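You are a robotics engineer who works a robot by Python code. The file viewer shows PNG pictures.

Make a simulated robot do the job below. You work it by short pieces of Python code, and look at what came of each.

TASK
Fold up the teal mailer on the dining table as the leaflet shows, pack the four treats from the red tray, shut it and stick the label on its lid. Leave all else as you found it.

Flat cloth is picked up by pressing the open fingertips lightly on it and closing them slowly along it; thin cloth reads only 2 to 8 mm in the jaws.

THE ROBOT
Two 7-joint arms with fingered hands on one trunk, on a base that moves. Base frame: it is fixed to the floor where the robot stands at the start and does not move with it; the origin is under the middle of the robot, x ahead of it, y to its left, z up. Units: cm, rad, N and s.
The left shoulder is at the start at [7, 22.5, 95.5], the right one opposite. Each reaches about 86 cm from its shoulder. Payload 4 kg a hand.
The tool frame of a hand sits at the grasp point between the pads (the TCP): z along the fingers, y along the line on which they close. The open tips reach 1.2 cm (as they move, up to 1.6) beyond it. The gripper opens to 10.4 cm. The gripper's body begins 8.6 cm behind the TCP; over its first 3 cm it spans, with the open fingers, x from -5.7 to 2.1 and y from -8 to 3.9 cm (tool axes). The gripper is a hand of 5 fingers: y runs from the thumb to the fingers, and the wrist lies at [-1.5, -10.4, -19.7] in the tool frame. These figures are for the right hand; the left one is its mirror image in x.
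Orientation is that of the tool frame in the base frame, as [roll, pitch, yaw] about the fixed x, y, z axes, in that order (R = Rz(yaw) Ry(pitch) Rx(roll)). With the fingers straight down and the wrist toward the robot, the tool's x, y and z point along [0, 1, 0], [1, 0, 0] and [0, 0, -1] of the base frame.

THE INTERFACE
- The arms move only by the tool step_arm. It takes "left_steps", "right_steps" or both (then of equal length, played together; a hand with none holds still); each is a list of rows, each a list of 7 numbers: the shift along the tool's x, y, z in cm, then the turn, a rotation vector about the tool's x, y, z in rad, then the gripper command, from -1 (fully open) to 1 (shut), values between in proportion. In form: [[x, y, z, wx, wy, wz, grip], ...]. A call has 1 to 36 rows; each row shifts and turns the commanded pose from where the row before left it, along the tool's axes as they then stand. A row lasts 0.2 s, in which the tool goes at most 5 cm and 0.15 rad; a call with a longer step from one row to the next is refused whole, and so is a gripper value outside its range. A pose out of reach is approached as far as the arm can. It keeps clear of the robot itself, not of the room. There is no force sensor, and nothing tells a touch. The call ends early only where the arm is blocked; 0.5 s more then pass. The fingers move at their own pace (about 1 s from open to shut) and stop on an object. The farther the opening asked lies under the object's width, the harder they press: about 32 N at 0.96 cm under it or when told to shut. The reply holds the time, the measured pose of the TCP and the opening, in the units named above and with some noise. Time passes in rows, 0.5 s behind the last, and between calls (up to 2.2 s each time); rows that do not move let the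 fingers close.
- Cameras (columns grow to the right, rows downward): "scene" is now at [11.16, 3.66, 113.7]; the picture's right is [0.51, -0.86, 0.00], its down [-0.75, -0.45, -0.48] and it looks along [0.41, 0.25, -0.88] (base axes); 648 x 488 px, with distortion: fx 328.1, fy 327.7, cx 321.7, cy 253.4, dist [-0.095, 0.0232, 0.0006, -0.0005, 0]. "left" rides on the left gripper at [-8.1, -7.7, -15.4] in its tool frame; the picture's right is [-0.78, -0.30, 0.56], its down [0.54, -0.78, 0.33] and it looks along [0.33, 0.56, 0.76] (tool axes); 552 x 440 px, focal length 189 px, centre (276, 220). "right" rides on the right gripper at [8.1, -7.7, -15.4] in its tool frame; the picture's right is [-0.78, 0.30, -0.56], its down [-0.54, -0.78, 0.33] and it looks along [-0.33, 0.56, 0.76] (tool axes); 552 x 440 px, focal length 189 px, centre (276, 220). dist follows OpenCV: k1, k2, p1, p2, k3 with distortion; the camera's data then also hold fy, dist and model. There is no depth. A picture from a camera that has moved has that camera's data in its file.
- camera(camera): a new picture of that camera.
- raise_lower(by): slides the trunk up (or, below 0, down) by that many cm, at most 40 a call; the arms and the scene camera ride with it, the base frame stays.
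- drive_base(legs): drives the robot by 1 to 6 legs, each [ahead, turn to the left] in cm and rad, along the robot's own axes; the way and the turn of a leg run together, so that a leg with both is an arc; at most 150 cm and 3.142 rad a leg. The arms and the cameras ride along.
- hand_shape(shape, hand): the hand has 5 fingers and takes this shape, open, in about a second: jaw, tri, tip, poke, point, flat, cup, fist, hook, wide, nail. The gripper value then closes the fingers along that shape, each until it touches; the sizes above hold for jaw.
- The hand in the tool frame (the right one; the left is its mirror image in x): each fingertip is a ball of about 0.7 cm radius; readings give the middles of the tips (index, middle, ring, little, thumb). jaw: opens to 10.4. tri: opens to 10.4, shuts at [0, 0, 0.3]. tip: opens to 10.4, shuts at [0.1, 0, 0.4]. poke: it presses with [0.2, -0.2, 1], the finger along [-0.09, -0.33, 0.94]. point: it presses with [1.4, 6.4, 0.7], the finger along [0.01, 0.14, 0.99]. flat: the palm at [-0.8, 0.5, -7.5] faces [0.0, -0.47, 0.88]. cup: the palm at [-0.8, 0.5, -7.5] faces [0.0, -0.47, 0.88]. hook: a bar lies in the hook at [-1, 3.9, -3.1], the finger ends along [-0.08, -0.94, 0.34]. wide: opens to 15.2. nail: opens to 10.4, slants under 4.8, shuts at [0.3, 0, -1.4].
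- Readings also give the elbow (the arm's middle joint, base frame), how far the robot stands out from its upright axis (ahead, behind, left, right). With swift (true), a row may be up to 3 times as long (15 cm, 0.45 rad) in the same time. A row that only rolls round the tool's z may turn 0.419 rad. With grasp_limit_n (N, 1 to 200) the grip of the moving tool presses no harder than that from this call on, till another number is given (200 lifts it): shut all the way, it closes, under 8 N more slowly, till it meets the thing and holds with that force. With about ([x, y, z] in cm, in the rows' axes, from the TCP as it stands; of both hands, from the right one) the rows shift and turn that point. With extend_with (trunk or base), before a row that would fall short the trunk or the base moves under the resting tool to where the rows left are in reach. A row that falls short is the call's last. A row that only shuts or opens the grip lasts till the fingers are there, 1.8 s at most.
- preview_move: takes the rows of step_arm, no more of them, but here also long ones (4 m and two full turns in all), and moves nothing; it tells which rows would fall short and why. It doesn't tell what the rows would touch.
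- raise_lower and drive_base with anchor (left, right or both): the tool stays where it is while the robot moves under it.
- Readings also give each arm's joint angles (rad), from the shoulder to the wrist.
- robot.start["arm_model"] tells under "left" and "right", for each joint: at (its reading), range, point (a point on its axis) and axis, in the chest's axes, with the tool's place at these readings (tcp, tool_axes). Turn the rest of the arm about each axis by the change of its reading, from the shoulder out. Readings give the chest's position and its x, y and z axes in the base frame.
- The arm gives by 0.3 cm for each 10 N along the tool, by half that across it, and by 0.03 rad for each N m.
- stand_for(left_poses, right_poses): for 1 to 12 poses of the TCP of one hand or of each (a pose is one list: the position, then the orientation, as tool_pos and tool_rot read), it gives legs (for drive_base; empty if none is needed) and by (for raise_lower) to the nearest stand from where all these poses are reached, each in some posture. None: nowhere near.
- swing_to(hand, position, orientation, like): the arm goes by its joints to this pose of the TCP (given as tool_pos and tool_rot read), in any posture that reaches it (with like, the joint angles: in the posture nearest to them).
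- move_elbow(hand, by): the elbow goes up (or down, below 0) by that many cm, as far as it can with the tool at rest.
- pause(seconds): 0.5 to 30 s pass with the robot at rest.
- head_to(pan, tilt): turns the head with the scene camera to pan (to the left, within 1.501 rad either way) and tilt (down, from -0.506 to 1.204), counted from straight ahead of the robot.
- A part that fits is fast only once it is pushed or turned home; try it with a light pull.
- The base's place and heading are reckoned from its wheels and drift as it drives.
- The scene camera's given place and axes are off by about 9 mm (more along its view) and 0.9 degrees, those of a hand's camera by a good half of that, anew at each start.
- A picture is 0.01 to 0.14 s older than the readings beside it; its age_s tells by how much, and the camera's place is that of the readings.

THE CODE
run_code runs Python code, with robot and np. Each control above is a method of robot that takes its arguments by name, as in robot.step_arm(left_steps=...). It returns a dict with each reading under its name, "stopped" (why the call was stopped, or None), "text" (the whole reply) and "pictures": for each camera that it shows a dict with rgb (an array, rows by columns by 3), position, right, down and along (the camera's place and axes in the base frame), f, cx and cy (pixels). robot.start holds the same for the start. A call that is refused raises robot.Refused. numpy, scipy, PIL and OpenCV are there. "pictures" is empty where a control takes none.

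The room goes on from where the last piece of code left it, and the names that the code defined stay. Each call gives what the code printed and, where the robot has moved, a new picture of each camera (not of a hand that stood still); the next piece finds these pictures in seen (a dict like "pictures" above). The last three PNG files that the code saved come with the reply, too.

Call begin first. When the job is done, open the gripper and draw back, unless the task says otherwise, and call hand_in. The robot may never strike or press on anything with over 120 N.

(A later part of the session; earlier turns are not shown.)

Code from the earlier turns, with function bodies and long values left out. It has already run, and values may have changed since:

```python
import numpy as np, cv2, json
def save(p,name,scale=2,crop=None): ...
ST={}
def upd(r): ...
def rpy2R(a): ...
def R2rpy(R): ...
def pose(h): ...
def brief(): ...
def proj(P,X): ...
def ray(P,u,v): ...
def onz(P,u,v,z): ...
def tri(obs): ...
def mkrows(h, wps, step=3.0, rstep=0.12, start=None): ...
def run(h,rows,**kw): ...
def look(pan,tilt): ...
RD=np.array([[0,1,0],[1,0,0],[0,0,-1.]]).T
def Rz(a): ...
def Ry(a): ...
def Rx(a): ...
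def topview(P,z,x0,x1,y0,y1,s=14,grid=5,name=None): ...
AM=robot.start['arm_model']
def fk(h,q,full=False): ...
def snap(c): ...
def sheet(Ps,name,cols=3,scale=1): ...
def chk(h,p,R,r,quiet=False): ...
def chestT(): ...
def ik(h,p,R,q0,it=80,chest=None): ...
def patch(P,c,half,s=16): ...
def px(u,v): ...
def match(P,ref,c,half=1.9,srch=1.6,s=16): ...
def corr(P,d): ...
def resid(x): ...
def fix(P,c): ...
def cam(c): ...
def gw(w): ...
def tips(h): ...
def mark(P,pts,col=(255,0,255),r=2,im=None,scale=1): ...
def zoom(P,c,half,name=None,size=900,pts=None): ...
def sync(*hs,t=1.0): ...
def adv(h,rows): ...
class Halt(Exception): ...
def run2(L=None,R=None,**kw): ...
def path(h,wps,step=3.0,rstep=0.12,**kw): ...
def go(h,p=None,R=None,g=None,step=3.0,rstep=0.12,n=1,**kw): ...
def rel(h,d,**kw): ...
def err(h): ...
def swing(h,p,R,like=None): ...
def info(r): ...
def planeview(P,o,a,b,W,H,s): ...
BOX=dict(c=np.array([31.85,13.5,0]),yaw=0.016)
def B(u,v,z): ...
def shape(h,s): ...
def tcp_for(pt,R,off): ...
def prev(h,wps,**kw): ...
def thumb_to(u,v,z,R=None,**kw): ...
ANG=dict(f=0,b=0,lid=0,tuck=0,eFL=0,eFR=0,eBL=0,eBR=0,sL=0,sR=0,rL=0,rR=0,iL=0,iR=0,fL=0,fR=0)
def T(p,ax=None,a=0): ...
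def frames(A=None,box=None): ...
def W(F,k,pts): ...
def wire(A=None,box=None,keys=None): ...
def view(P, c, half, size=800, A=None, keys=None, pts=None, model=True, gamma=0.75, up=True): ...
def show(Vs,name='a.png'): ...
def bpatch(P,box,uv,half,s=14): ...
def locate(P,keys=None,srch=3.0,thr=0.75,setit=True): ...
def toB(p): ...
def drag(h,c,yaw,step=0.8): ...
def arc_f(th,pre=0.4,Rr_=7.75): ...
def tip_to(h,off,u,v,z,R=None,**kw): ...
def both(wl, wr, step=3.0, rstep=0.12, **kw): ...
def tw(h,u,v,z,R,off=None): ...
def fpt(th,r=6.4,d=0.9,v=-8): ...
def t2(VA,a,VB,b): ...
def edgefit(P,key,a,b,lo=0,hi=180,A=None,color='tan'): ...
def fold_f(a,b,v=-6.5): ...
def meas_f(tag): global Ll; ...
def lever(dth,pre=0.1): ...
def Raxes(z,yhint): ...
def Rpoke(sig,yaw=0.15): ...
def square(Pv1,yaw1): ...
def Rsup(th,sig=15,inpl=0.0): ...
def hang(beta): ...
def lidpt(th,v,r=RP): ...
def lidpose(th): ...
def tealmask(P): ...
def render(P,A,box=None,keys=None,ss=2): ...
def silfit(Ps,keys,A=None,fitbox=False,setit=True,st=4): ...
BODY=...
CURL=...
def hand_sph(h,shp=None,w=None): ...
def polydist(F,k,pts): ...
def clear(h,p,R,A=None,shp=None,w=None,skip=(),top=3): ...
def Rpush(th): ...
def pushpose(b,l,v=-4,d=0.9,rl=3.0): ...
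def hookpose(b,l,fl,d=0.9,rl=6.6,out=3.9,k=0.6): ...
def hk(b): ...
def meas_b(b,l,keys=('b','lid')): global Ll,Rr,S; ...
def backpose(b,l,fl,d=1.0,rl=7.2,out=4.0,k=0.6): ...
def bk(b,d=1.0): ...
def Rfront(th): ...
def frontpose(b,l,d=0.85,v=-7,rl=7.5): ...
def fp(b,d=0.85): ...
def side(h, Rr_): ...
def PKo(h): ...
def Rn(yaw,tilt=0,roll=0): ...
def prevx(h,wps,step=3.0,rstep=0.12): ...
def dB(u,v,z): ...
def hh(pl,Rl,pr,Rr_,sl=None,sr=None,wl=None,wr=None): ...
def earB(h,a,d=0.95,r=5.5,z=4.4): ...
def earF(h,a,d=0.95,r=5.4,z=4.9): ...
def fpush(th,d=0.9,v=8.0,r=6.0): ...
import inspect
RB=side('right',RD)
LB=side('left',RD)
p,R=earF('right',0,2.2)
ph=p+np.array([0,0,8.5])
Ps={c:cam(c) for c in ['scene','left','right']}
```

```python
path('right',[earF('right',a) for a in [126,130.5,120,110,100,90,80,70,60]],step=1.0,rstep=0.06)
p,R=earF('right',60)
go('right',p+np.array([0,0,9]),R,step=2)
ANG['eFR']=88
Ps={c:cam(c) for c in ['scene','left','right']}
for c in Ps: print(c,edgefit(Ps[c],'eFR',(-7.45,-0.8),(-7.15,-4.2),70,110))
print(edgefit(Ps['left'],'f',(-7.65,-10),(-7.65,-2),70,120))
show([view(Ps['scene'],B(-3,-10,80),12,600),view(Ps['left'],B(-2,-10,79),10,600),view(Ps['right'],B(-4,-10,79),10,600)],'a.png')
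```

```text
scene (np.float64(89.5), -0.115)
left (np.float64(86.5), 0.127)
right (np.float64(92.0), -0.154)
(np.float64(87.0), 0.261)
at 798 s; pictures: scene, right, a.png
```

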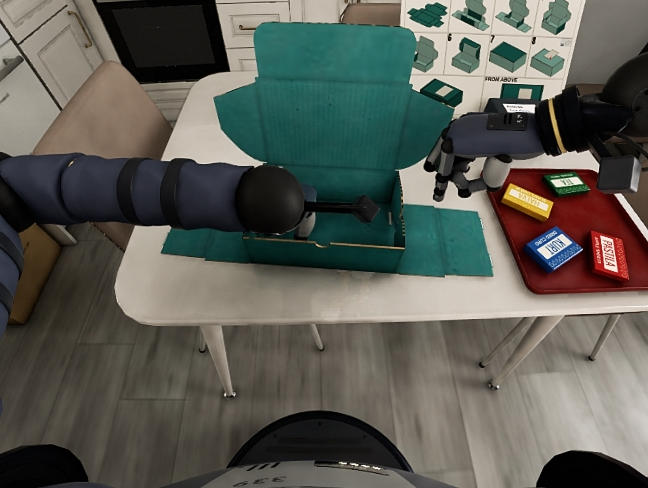

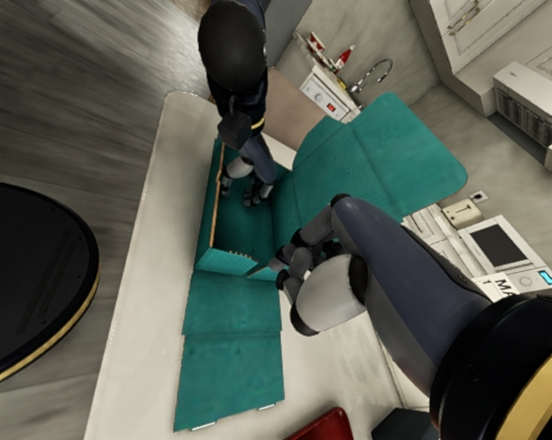

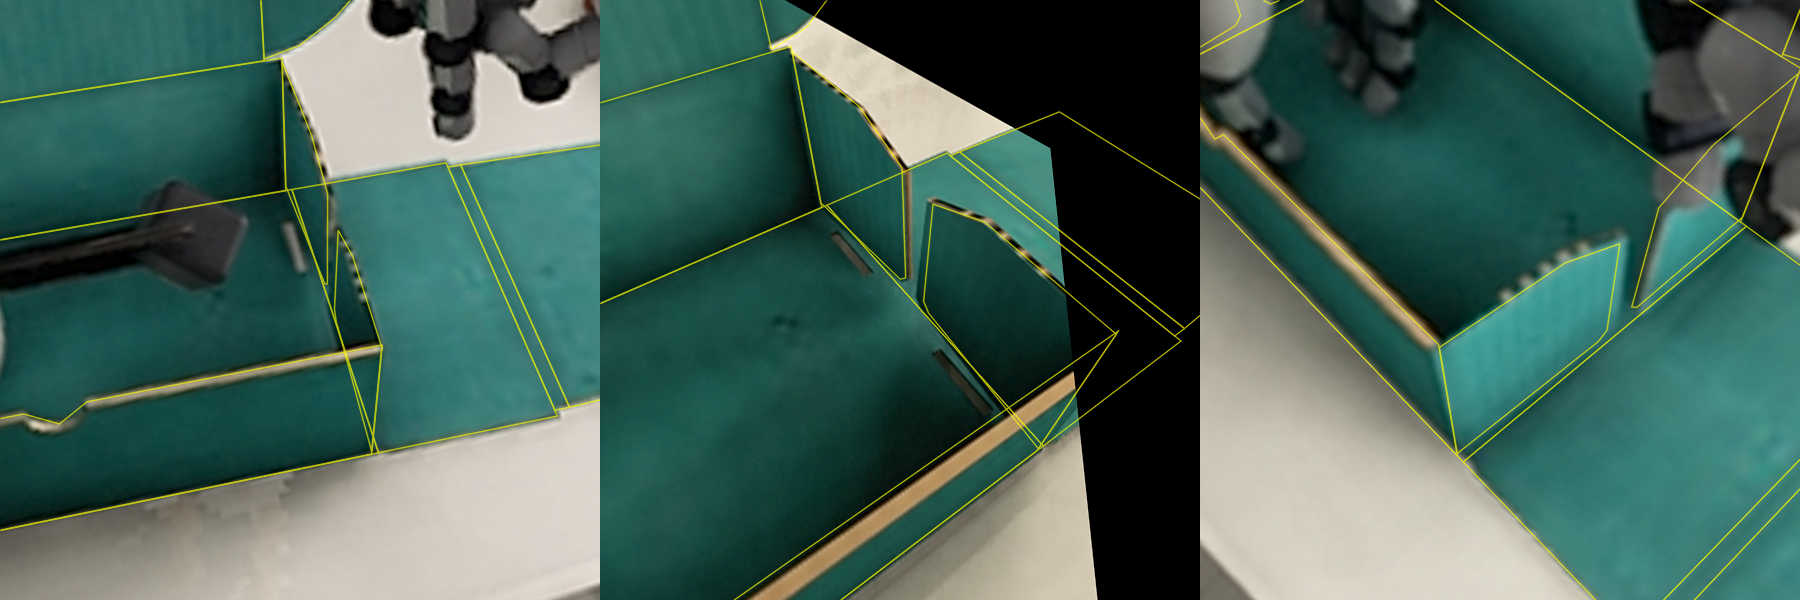

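```python
ANG['eFR']=88;ANG['f']=87
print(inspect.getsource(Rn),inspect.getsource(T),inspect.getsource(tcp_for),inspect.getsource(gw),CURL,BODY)
print(np.round(AM['left']['range'],2))
_frames0=frames
BOX['tilt']=0
def tiltM(al): return T([7.7,0,-0.15],[0,1,0],al)@T([-7.7,0,0.15],[0,1,0],0)
def frames(A=None,box=None):
    box=box or BOX;F=_frames0(A,box);al=(A or {}).get('tilt',box.get('tilt',0))
    if al:
        M=F['base']@tiltM(al)@np.linalg.inv(F['base']);F={k:M@v for k,v in F.items()}
    return F
def holdF(h,al,v=3.5,z=5.9,rot=1.0):
    s=-1 if h=='left' else 1
    pt=W(frames({'tilt':al,'f':88}),'f',[(-z,s*v,0)])[0]
    R=Rz(BOX['yaw'])@Ry(np.radians(al*rot-2))@RD
    return pt-R@np.array([0,0,0.3]),R
def thumbP(h,w): return np.array([0,-(w/2+0.7),0.25])
def wingT(h,s,d,u=-4,off=0.95,al=0,yaw=1.35,tilt=0.75,w=7):
    n='R' if h=='right' else 'L';sg=-1 if h=='right' else 1
    pt=W(frames({'tilt':al,'s'+n:s}),'s'+n,[(u,d*sg,-off)])[0]
    R=side(h,Rz(yaw)@Ry(-tilt)@RD)
    return pt-R@thumbP(h,w),R
def traycl(h,p,R,shp=None,w=None):
    c,r=hand_sph(h,shp,w);pts=p+c@R.T
    dy=np.maximum(pts[:,1]+20.3,0);dz=np.maximum(pts[:,2]-np.where(pts[:,1]<-22.5,77.5,76.6),0)
    d=np.hypot(dy,dz)-r;return round(float(d.min()),1),int(d.argmin())
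ql=ST['left_joint angles'];qr=ST['right_joint angles']
for al in [0,8,16]:
    p,R=holdF('left',al);print(al,np.round(toB(p),1),np.round(ik('left',p,R,ql)[0],2),clear('left',p,R,{'tilt':al},'tri',0.3,skip=(0,4,8)))
for (s,d,off,al) in [(0,19,2.3,16),(0,14.5,2.3,16),(15,13.5,.95,16),(30,13,.95,0),(60,13,.95,0),(88,13,.95,0)]:
    p,R=wingT('right',s,d,off=off,al=al);q,e=ik('right',p,R,qr)
    print(s,np.round(toB(p),1),np.round(q,2),round(e,3),clear('right',p,R,{'tilt':al,'sR':s},'jaw',7),traycl('right',p,R,'jaw',7),hh(*holdF('left',al),p,R,'tri','jaw',0.3,7))
```

```text
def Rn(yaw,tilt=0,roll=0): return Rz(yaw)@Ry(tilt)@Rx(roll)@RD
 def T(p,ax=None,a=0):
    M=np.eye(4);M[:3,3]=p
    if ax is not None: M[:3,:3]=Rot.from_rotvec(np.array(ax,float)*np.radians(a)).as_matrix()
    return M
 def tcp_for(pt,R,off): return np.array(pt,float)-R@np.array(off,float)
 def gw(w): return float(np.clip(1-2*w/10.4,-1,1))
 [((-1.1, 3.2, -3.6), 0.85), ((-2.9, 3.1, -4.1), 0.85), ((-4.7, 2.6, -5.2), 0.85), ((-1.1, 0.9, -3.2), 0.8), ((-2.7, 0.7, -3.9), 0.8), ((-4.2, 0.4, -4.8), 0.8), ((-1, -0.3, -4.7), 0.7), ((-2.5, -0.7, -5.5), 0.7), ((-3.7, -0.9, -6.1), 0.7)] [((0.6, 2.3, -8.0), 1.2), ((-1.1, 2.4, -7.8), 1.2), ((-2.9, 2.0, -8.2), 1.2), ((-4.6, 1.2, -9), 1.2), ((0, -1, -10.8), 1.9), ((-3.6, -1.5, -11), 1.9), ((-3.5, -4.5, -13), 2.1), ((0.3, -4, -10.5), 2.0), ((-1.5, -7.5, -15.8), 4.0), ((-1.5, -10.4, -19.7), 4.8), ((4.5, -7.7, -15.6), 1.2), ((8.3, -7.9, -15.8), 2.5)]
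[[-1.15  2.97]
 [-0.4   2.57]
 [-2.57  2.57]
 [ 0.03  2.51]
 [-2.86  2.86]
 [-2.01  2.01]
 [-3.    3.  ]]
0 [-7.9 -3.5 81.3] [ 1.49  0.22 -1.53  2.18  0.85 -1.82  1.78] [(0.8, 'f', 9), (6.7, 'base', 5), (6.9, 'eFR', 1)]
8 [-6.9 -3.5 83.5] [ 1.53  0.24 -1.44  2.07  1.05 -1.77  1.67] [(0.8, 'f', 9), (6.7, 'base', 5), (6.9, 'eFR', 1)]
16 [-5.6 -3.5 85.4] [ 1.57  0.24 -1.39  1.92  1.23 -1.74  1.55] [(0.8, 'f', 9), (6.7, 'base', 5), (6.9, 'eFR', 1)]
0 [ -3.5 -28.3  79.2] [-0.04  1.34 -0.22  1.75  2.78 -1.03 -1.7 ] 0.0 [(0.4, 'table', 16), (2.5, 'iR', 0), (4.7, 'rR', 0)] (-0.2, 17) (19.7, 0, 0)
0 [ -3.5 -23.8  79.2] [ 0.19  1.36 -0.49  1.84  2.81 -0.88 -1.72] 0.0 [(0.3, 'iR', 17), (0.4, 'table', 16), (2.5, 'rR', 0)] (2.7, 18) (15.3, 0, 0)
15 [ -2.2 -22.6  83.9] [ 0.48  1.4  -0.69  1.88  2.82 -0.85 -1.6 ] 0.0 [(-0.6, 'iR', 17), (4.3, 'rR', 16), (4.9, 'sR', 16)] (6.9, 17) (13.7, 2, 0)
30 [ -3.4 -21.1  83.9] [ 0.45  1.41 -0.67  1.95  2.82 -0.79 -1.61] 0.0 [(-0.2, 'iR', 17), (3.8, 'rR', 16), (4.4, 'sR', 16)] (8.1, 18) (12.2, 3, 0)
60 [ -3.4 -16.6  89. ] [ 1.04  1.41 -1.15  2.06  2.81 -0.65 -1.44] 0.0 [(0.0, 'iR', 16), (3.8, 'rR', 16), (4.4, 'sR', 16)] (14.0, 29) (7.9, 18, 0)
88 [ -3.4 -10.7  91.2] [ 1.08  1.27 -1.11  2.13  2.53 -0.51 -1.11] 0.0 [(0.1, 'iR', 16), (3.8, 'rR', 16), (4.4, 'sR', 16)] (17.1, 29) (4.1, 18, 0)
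at 798 s; pictures: none, as the robot has not moved
```

```python
for yaw,tilt in [(1.0,0.7),(0.7,0.7),(0.4,0.7)]:
  print('yaw',yaw)
  q=qr
  for (s,d,off,al) in [(0,19,2.3,16),(0,14.7,2.3,16),(15,13.5,.95,16),(30,13,.95,0),(60,13,.95,0),(88,13,.95,0)]:
    p,R=wingT('right',s,d,u=-4.5,off=off,al=al,yaw=yaw,tilt=tilt);q,e=ik('right',p,R,q)
    print(s,np.round(toB(p),1),np.round(q,2),round(e,3),clear('right',p,R,{'tilt':al,'sR':s},'jaw',7,top=2),traycl('right',p,R,'jaw',7),hh(*holdF('left',al),p,R,'tri','jaw',0.3,7))
```

```text
yaw 1.0
0 [ -3.  -28.6  79.2] [ 2.19  1.77 -2.54  2.03  2.83 -0.55 -1.68] 0.031 [(0.5, 'table', 16), (2.8, 'iR', 0)] (0.2, 17) (20.3, 0, 0)
0 [ -3.  -24.3  79.2] [ 2.15  1.69 -2.54  2.14  2.83 -0.37 -1.65] 0.072 [(0.3, 'iR', 17), (0.5, 'table', 16)] (3.5, 18) (16.2, 0, 0)
15 [ -1.6 -22.9  83.9] [ 2.26  1.63 -2.54  2.15  2.83 -0.35 -1.53] 0.02 [(-0.6, 'iR', 17), (4.3, 'rR', 16)] (7.4, 17) (14.2, 2, 0)
30 [ -2.9 -21.3  83.7] [ 2.23  1.63 -2.54  2.21  2.83 -0.29 -1.54] 0.015 [(-0.5, 'iR', 17), (3.8, 'rR', 16)] (8.6, 17) (13.0, 2, 0)
60 [ -2.9 -16.9  88.8] [ 2.27  1.51 -2.45  2.31  2.59 -0.16 -1.14] 0.0 [(0.0, 'iR', 16), (3.8, 'rR', 16)] (15.2, 17) (8.8, 18, 0)
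88 [ -2.9 -11.   91. ] [ 2.31  1.26 -2.47  2.37  2.6   0.1  -1.  ] 0.0 [(0.1, 'iR', 16), (3.8, 'rR', 16)] (18.4, 29) (3.7, 29, 31)
yaw 0.7
0 [ -2.3 -29.2  79.2] [ 2.16  1.88 -2.54  2.19  2.71 -0.19 -1.56] 0.0 [(0.5, 'table', 16), (2.8, 'iR', 16)] (0.4, 17) (21.5, 29, 20)
0 [ -2.3 -24.9  79.2] [ 2.03  1.71 -2.52  2.27  1.45  0.11 -0.25] 0.0 [(0.2, 'iR', 18), (0.5, 'table', 16)] (4.2, 18) (17.6, 1, 0)
15 [ -0.9 -23.5  83.9] [ 1.42  1.65 -1.79  2.32  2.35  0.09 -1.01] 0.0 [(-0.6, 'iR', 17), (4.3, 'rR', 16)] (7.7, 17) (14.6, 29, 20)
30 [ -2.2 -21.9  83.7] [ 1.3   1.64 -1.69  2.38  2.52  0.16 -1.19] 0.0 [(-0.7, 'iR', 17), (3.8, 'rR', 16)] (8.9, 17) (10.9, 29, 31)
60 [ -2.2 -17.5  88.8] [-0.35  1.77  0.08  2.48  2.83  0.34 -1.27] 0.0 [(0.0, 'iR', 16), (3.8, 'rR', 16)] (15.5, 17) (5.5, 29, 31)
88 [ -2.2 -11.6  91. ] [-0.66  2.06  0.45  2.48  2.83  0.52 -1.04] 0.053 [(0.1, 'iR', 16), (3.8, 'rR', 16)] (19.3, 29) (0.4, 29, 31)
yaw 0.4
0 [ -1.8 -30.   79.2] [ 2.06  1.87 -2.54  2.35 -0.49 -0.27  1.66] 0.0 [(0.5, 'table', 16), (2.8, 'iR', 17)] (0.8, 17) (20.8, 29, 31)
0 [ -1.8 -25.7  79.2] [ 1.94  1.65 -2.53  2.42 -0.65 -0.54  1.89] 0.0 [(0.5, 'iR', 18), (0.5, 'table', 16)] (4.9, 17) (18.2, 29, 31)
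15 [ -0.5 -24.2  83.9] [ 1.97  1.63 -2.37  2.47 -0.27 -0.55  1.64] 0.0 [(-0.7, 'iR', 17), (4.3, 'rR', 16)] (7.8, 16) (13.6, 29, 31)
30 [ -1.7 -22.7  83.7] [ 2.1   1.6  -2.53  2.48 -0.34 -0.56  1.7 ] 0.047 [(-0.9, 'iR', 17), (3.8, 'rR', 16)] (9.2, 16) (6.9, 29, 31)
60 [ -1.7 -18.3  88.8] [ 2.3   1.4  -2.53  2.48 -0.04 -0.6   1.67] 0.156 [(-0.3, 'iR', 17), (3.8, 'rR', 16)] (15.6, 16) (1.3, 29, 31)
88 [ -1.7 -12.4  91. ] [ 2.39  0.95 -2.53  2.48  0.05 -0.83  2.  ] 0.187 [(0.1, 'iR', 16), (3.8, 'rR', 16)] (21.2, 29) (-1.2, 29, 31)
at 798 s; pictures: none, as the robot has not moved
```

```python
c0,C0=chestT();print(c0,np.round(C0,2))
for back,dz in [(12,0),(12,-8),(18,-5)]:
 ch=(c0+np.array([-back,0,dz]),C0)
 print('back',back,dz,'left',np.round(ik('left',*holdF('left',0),ql,chest=ch)[0],2))
 for yaw,tilt,q0 in [(1.35,0.6,qr),(1.35,0.7,[1,1.2,-1,1.6,-0.4,0.8,1.4])]:
  print('  yaw',yaw,tilt)
  q=q0
  for (s,d,off,al) in [(0,19,2.3,16),(0,14.7,2.3,16),(30,13,.95,0),(88,13,.95,0)]:
    p,R=wingT('right',s,d,u=-4.5,off=off,al=al,yaw=yaw,tilt=tilt);q,e=ik('right',p,R,q,chest=ch)
    print('   ',s,np.round(q,2),round(e,3))
  for yw,tl in [(1.57,0.5),(1.57,0)]:
    q,e=ik('right',B(0,-11,80),side('right',Rn(yw,-tl)),q,chest=ch);print('    pinch',tl,np.round(q,2),round(e,3))
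```

```text
[-19.65  14.01 101.34] [[ 1.    0.02 -0.  ]
 [-0.02  1.   -0.  ]
 [ 0.    0.    1.  ]]
back 12 0 left [ 1.52  0.27 -1.54  1.83  0.85 -1.54  1.48]
  yaw 1.35 0.6
    0 [ 1.04  1.16 -1.19  1.38  2.67 -1.05 -1.56] 0.0
    0 [ 1.05  1.12 -1.21  1.47  2.63 -0.94 -1.51] 0.0
    30 [ 1.15  1.11 -1.23  1.56  2.57 -0.89 -1.35] 0.0
    88 [ 1.38  0.97 -1.31  1.68  2.38 -0.72 -0.98] 0.0
    pinch 0.5 [ 1.25  0.73 -1.31  1.24  2.43 -1.06 -1.36] 0.0
    pinch 0 [ 1.55  0.62 -1.6   1.28  2.09 -1.12 -0.96] 0.0
  yaw 1.35 0.7
    0 [ 0.94  1.15 -1.11  1.35 -0.38  1.1   1.5 ] 0.0
    0 [ 0.95  1.11 -1.13  1.44 -0.41  0.98  1.54] 0.0
    30 [ 1.05  1.12 -1.14  1.54 -0.47  0.91  1.69] 0.0
    88 [ 1.28  0.98 -1.23  1.69 -0.65  0.69  2.04] 0.0
    pinch 0.5 [ 1.25  0.73 -1.3   1.24 -0.71  1.06  1.79] 0.0
    pinch 0 [ 1.55  0.61 -1.59  1.28 -1.06  1.12  2.18] 0.0
back 12 -8 left [ 1.65  0.26 -1.43  1.81  1.01 -1.62  1.42]
  yaw 1.35 0.6
    0 [ 1.18  1.2  -1.16  1.45  2.62 -1.1  -1.37] 0.0
    0 [ 1.19  1.16 -1.18  1.54  2.58 -0.99 -1.3 ] 0.0
    30 [ 1.3   1.13 -1.19  1.59  2.51 -0.96 -1.14] 0.0
    88 [ 1.51  0.94 -1.26  1.65  2.34 -0.82 -0.79] 0.0
    pinch 0.5 [ 1.37  0.75 -1.26  1.28  2.4  -1.12 -1.19] 0.0
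    pinch 0 [ 1.66  0.6  -1.51  1.26  2.09 -1.26 -0.89] 0.0
  yaw 1.35 0.7
    0 [ 1.09  1.2  -1.1   1.43 -0.42  1.11  1.68] 0.0
    0 [ 1.11  1.17 -1.12  1.52 -0.45  0.99  1.73] 0.0
    30 [ 1.21  1.14 -1.13  1.58 -0.52  0.94  1.89] 0.0
    88 [ 1.44  0.97 -1.21  1.67 -0.71  0.77  2.24] 0.0
    pinch 0.5 [ 1.37  0.75 -1.27  1.28 -0.73  1.11  1.95] 0.0
    pinch 0 [ 1.66  0.6  -1.52  1.26 -1.04  1.26  2.25] 0.0
back 18 -5 left [ 1.6   0.24 -1.48  1.6   0.95 -1.48  1.29]
  yaw 1.35 0.6
    0 [ 1.19  0.99 -1.15  1.14  2.56 -1.19 -1.44] 0.0
    0 [ 1.19  0.96 -1.17  1.23  2.53 -1.08 -1.38] 0.0
    30 [ 1.28  0.94 -1.18  1.3   2.49 -1.04 -1.25] 0.0
    88 [ 1.46  0.79 -1.25  1.39  2.37 -0.89 -0.96] 0.0
    pinch 0.5 [ 1.38  0.53 -1.26  0.86  2.41 -1.26 -1.36] 0.0
    pinch 0 [ 1.61  0.41 -1.53  0.86  2.13 -1.32 -1.1 ] 0.0
  yaw 1.35 0.7
    0 [ 1.14  0.99 -1.13  1.11 -0.47  1.21  1.62] 0.0
    0 [ 1.14  0.97 -1.14  1.21 -0.49  1.09  1.67] 0.0
    30 [ 1.23  0.96 -1.16  1.29 -0.53  1.03  1.8 ] 0.0
    88 [ 1.42  0.82 -1.23  1.4  -0.66  0.84  2.07] 0.0
    pinch 0.5 [ 1.39  0.54 -1.3   0.86 -0.7   1.25  1.77] 0.0
    pinch 0 [ 1.62  0.41 -1.56  0.86 -0.98  1.31  2.03] 0.0
at 798 s; pictures: none, as the robot has not moved
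```

```python
go('left',B(-2.3,3.6,76.9),LB,step=1)
go('left',B(-1.6,3.6,77.6),LB,step=1)
both([(B(-1.8,3.6,93),LB)],[(pose('right')[0]+np.array([2,-8,6]),None)])
upd(robot.drive_base(legs=[[-11,0]]));upd(robot.raise_lower(by=-4));sync('left','right')
look(0,0.8)
print(ST['robot x, y, heading'],ST['chest position'])
S=cam('scene')
show([view(S,B(0,0,80),32,1000)],'a.png')
```

```text
[-30.48, 14.1, -0.016] [-30.4, 14.21, 98.02]
at 806 s; pictures: scene, right, left, a.png
```

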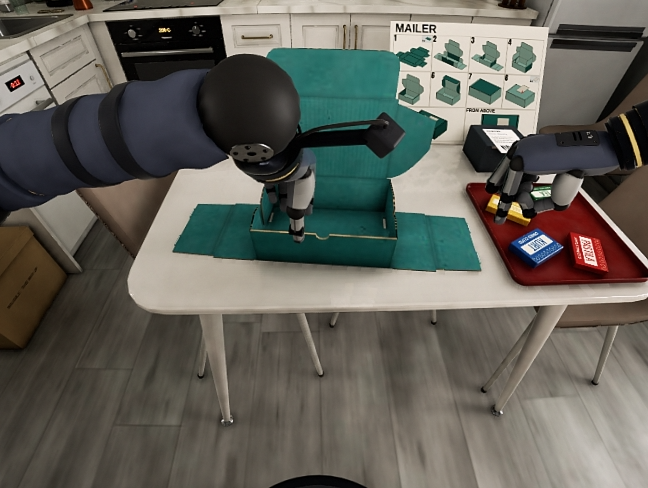

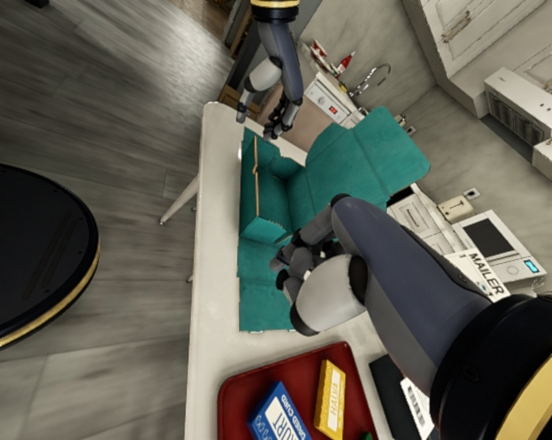

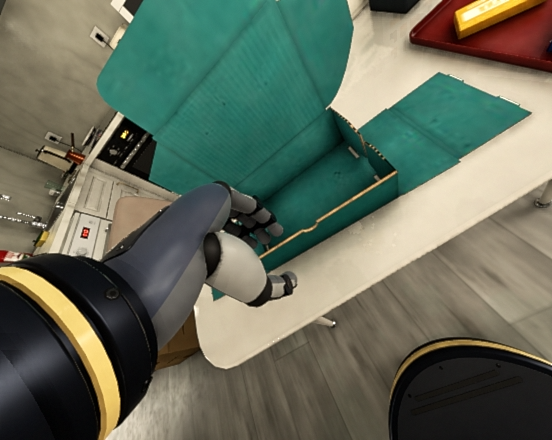

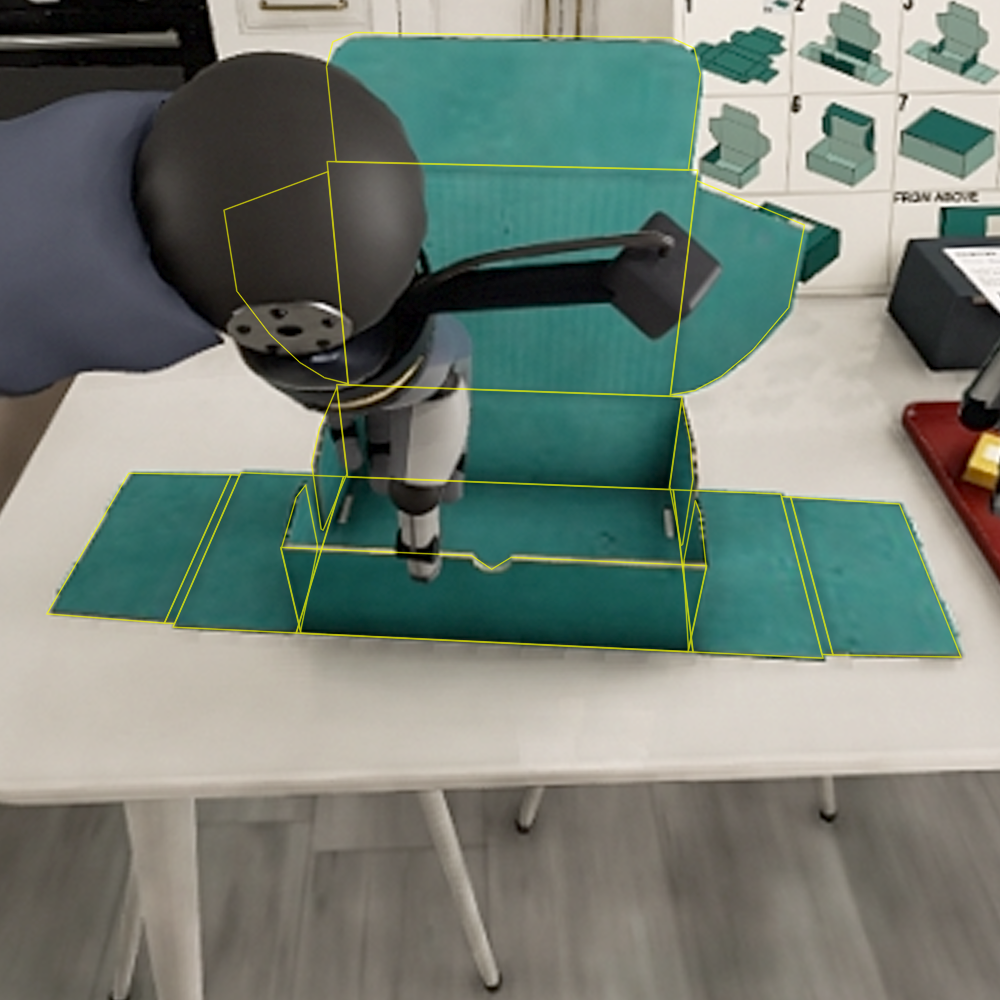

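```python
p,R=holdF('left',0,z=5.7)
go('left',p+np.array([0,0,6]),R)
shape('left','tri');shape('right','jaw')
go('left',None,None,gw(3.5),n=1);go('left',None,None,gw(3.5),n=1)
YW,TL=1.35,0.62
pr_,Rr0=wingT('right',0,19,u=-4.5,off=2.3,al=16,yaw=YW,tilt=TL)
go('right',pr_+np.array([0,0,6]),Rr0,gw(7))
go('left',p,R,step=1.5)
go('left',None,None,1.0,grasp_limit_n=20)
print(ST['left_gripper_width'],np.round([toB(t) for t in tips('left')],1),err('left'),ST['right_joint angles'])
Ps={c:cam(c) for c in ['scene','left','right']}
show([view(Ps['scene'],B(0,0,80),30,700),view(Ps['left'],B(-4,-10,79),16,700)],'a.png')
```

```text
0.0 [[-7.4 -4.2 80.5]
 [-7.4 -2.5 80.6]
 [-8.7 -1.  86.5]
 [-8.9  0.1 87.1]
 [-8.9 -3.3 80.6]] [ 0.05  0.09 -0.22  0.12  0.06  0.09] [1.15, 1.237, -1.105, 1.497, 2.628, -1.101, -1.346]
at 815 s; pictures: scene, right, left, a.png
```

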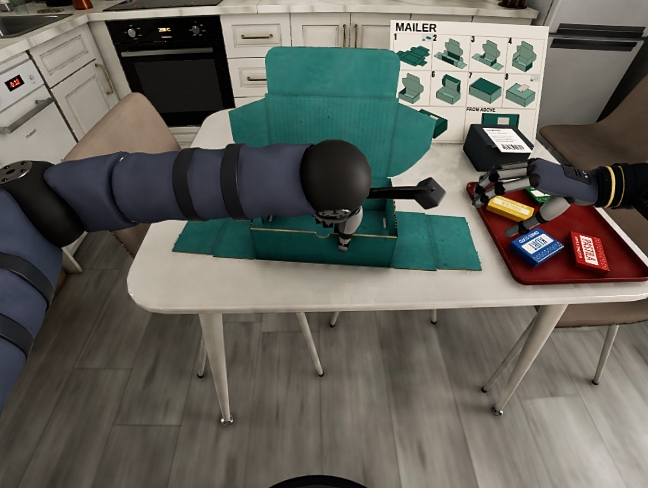

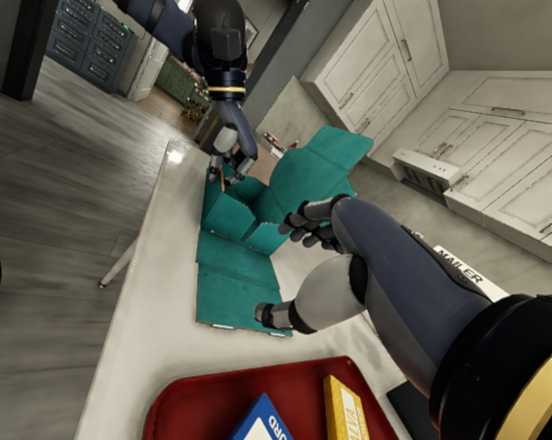

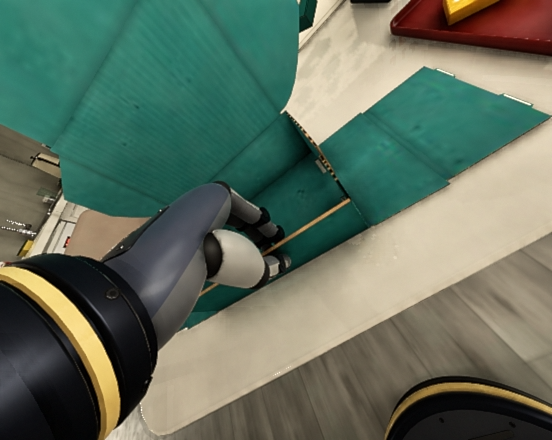

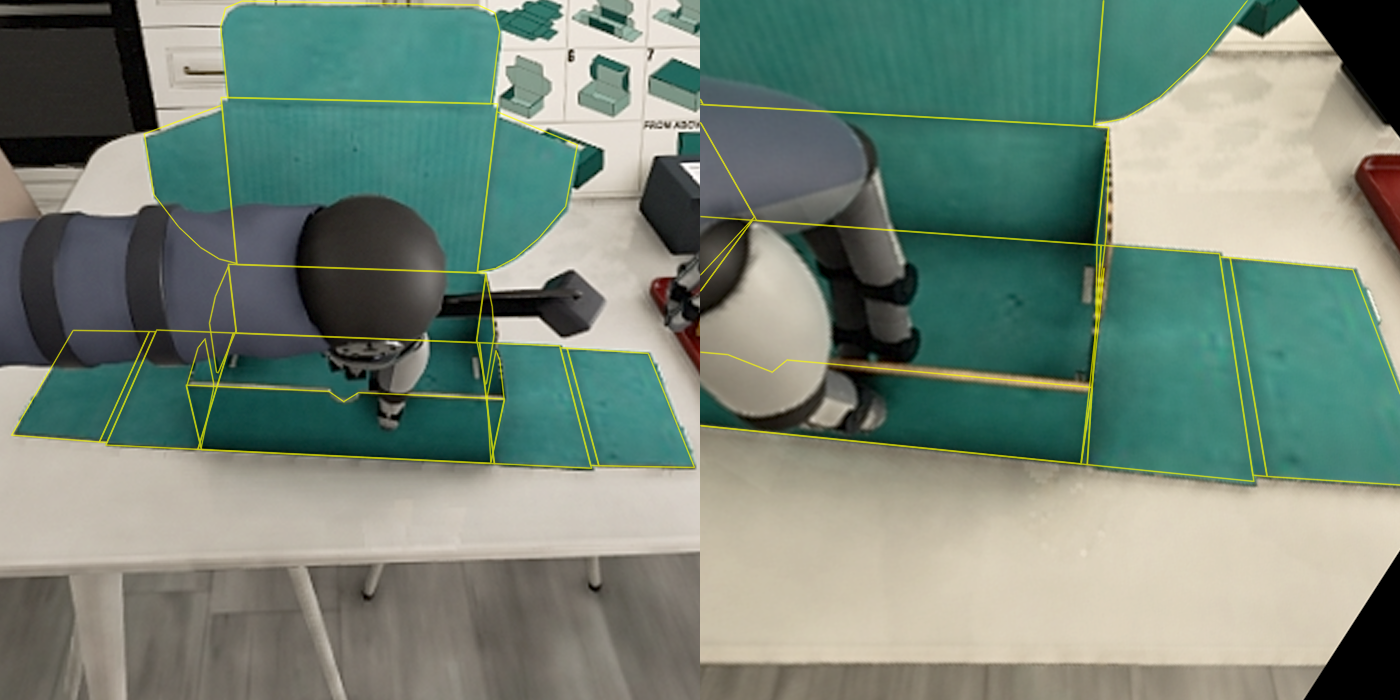

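```python
path('left',[holdF('left',a,z=5.7) for a in [3,6,9,12,15]],step=0.8,rstep=0.04)
BOX['tilt']=15
Ps={c:cam(c) for c in ['scene','left','right']}
show([view(Ps['scene'],B(0,0,82),32,900),view(Ps['right'],B(-2,-22,78),14,900)],'a.png')
```

```text
at 818 s; pictures: scene, left, a.png
```

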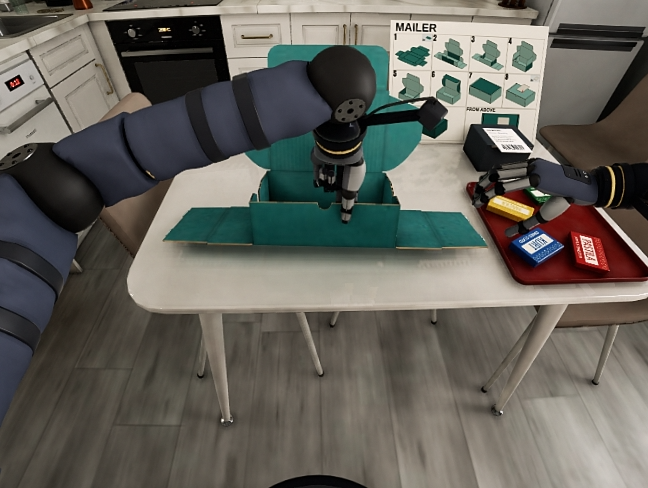

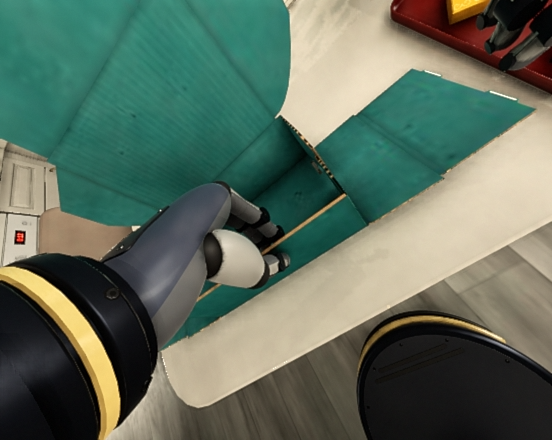

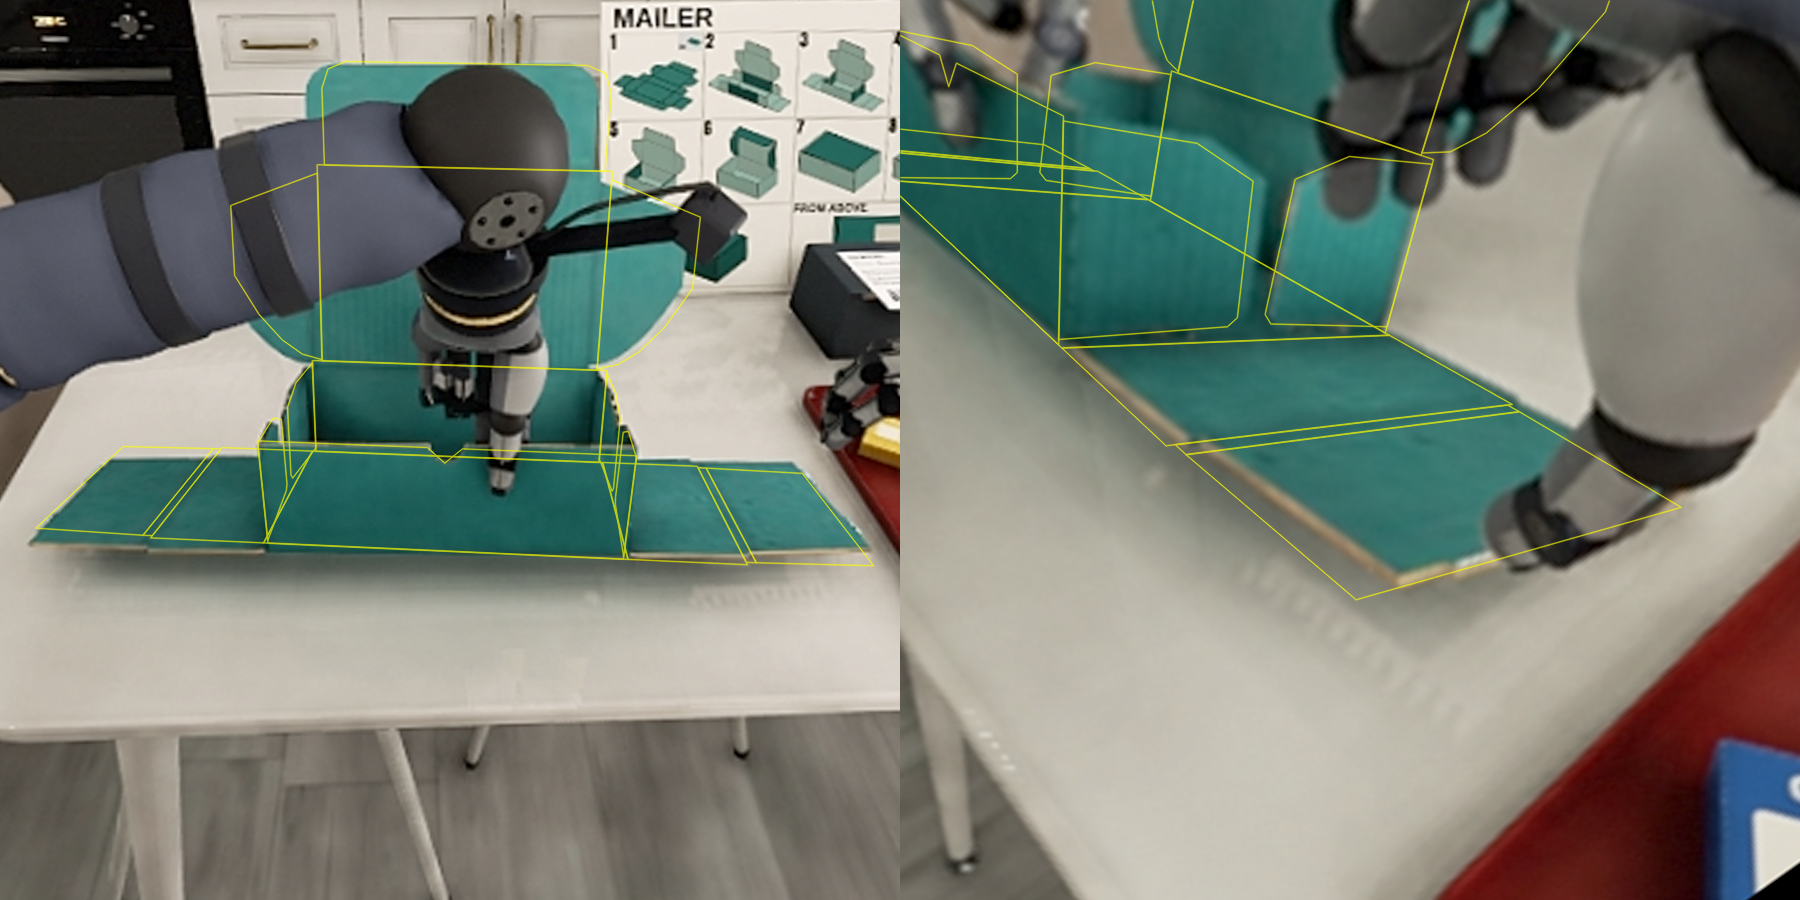

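```python
kw=dict(u=-4.0,yaw=YW,tilt=TL)
p0,R0=wingT('right',0,18.3,off=1.9,al=15,**kw)
print(traycl('right',p0,R0,'jaw',7),clear('right',p0,R0,None,'jaw',7))
go('right',p0+np.array([0,0,4]),R0,step=2);go('right',p0,R0,step=1.5)
path('right',[wingT('right',0,15.0,off=1.9,al=15,**kw),wingT('right',5,14.3,off=1.2,al=15,**kw),wingT('right',15,13.6,off=1.1,al=15,**kw)],step=1.0)
ANG['sR']=15
Ps={c:cam(c) for c in ['scene','left','right']}
show([view(Ps['scene'],B(0,-15,82),20,900),view(Ps['right'],B(-2,-22,82),12,900)],'a.png')
```

```text
(0.5, 17) [(0.6, 'table', 16), (2.0, 'iR', 16), (3.4, 'rR', 0)]
at 822 s; pictures: scene, right, a.png
```

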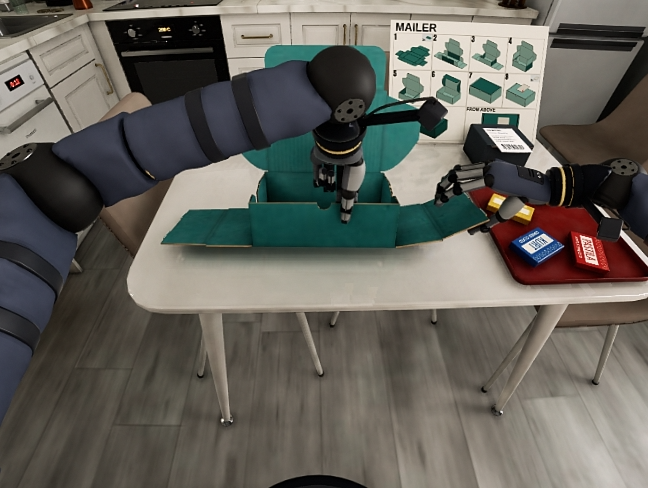

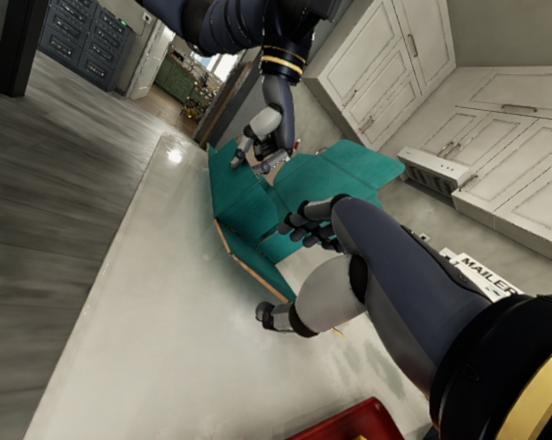

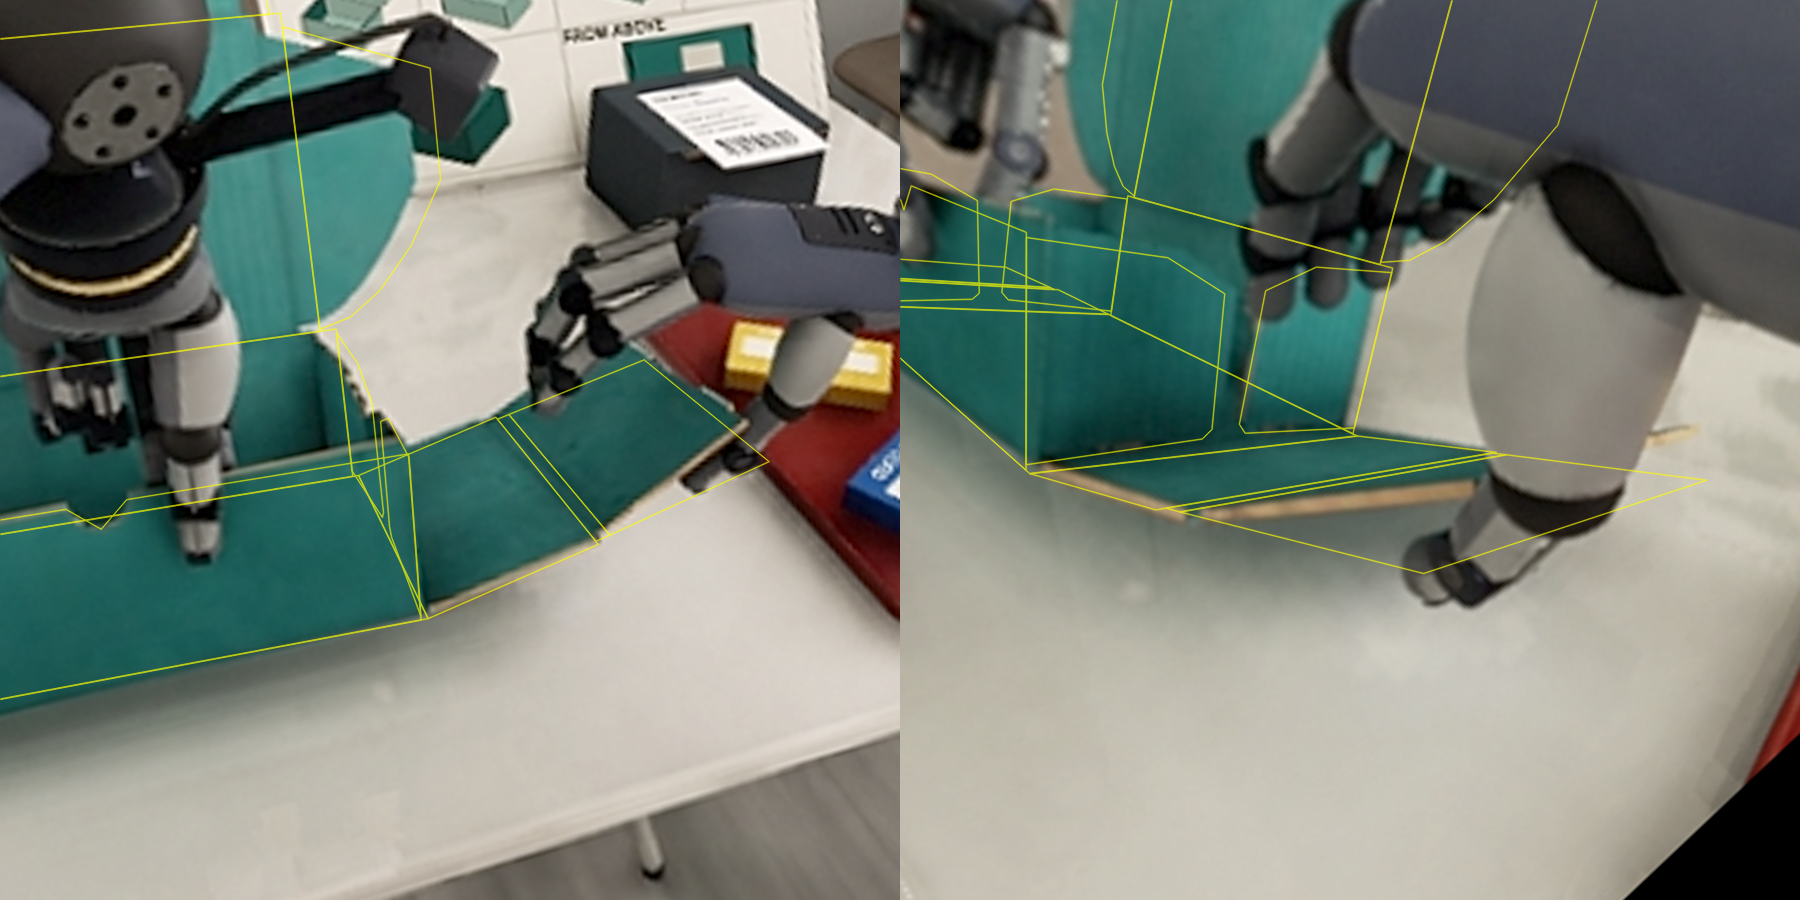

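```python
als=[12,9,6,3,0];ss=[19,23,27,31,35]
both([holdF('left',a,z=5.7) for a in als],[wingT('right',s,13.0,off=1.1,al=a,**kw) for a,s in zip(als,ss)],step=0.8,rstep=0.04)
BOX['tilt']=0
path('right',[wingT('right',s,12.5,off=1.0,**kw) for s in [42,50,58]],step=1.0)
ANG['sR']=58
Ps={c:cam(c) for c in ['scene','left','right']}
show([view(Ps['scene'],B(0,0,82),32,900),view(Ps['right'],B(-2,-15,82),14,900)],'a.png')
```

```text
at 826 s; pictures: scene, right, left, a.png
```

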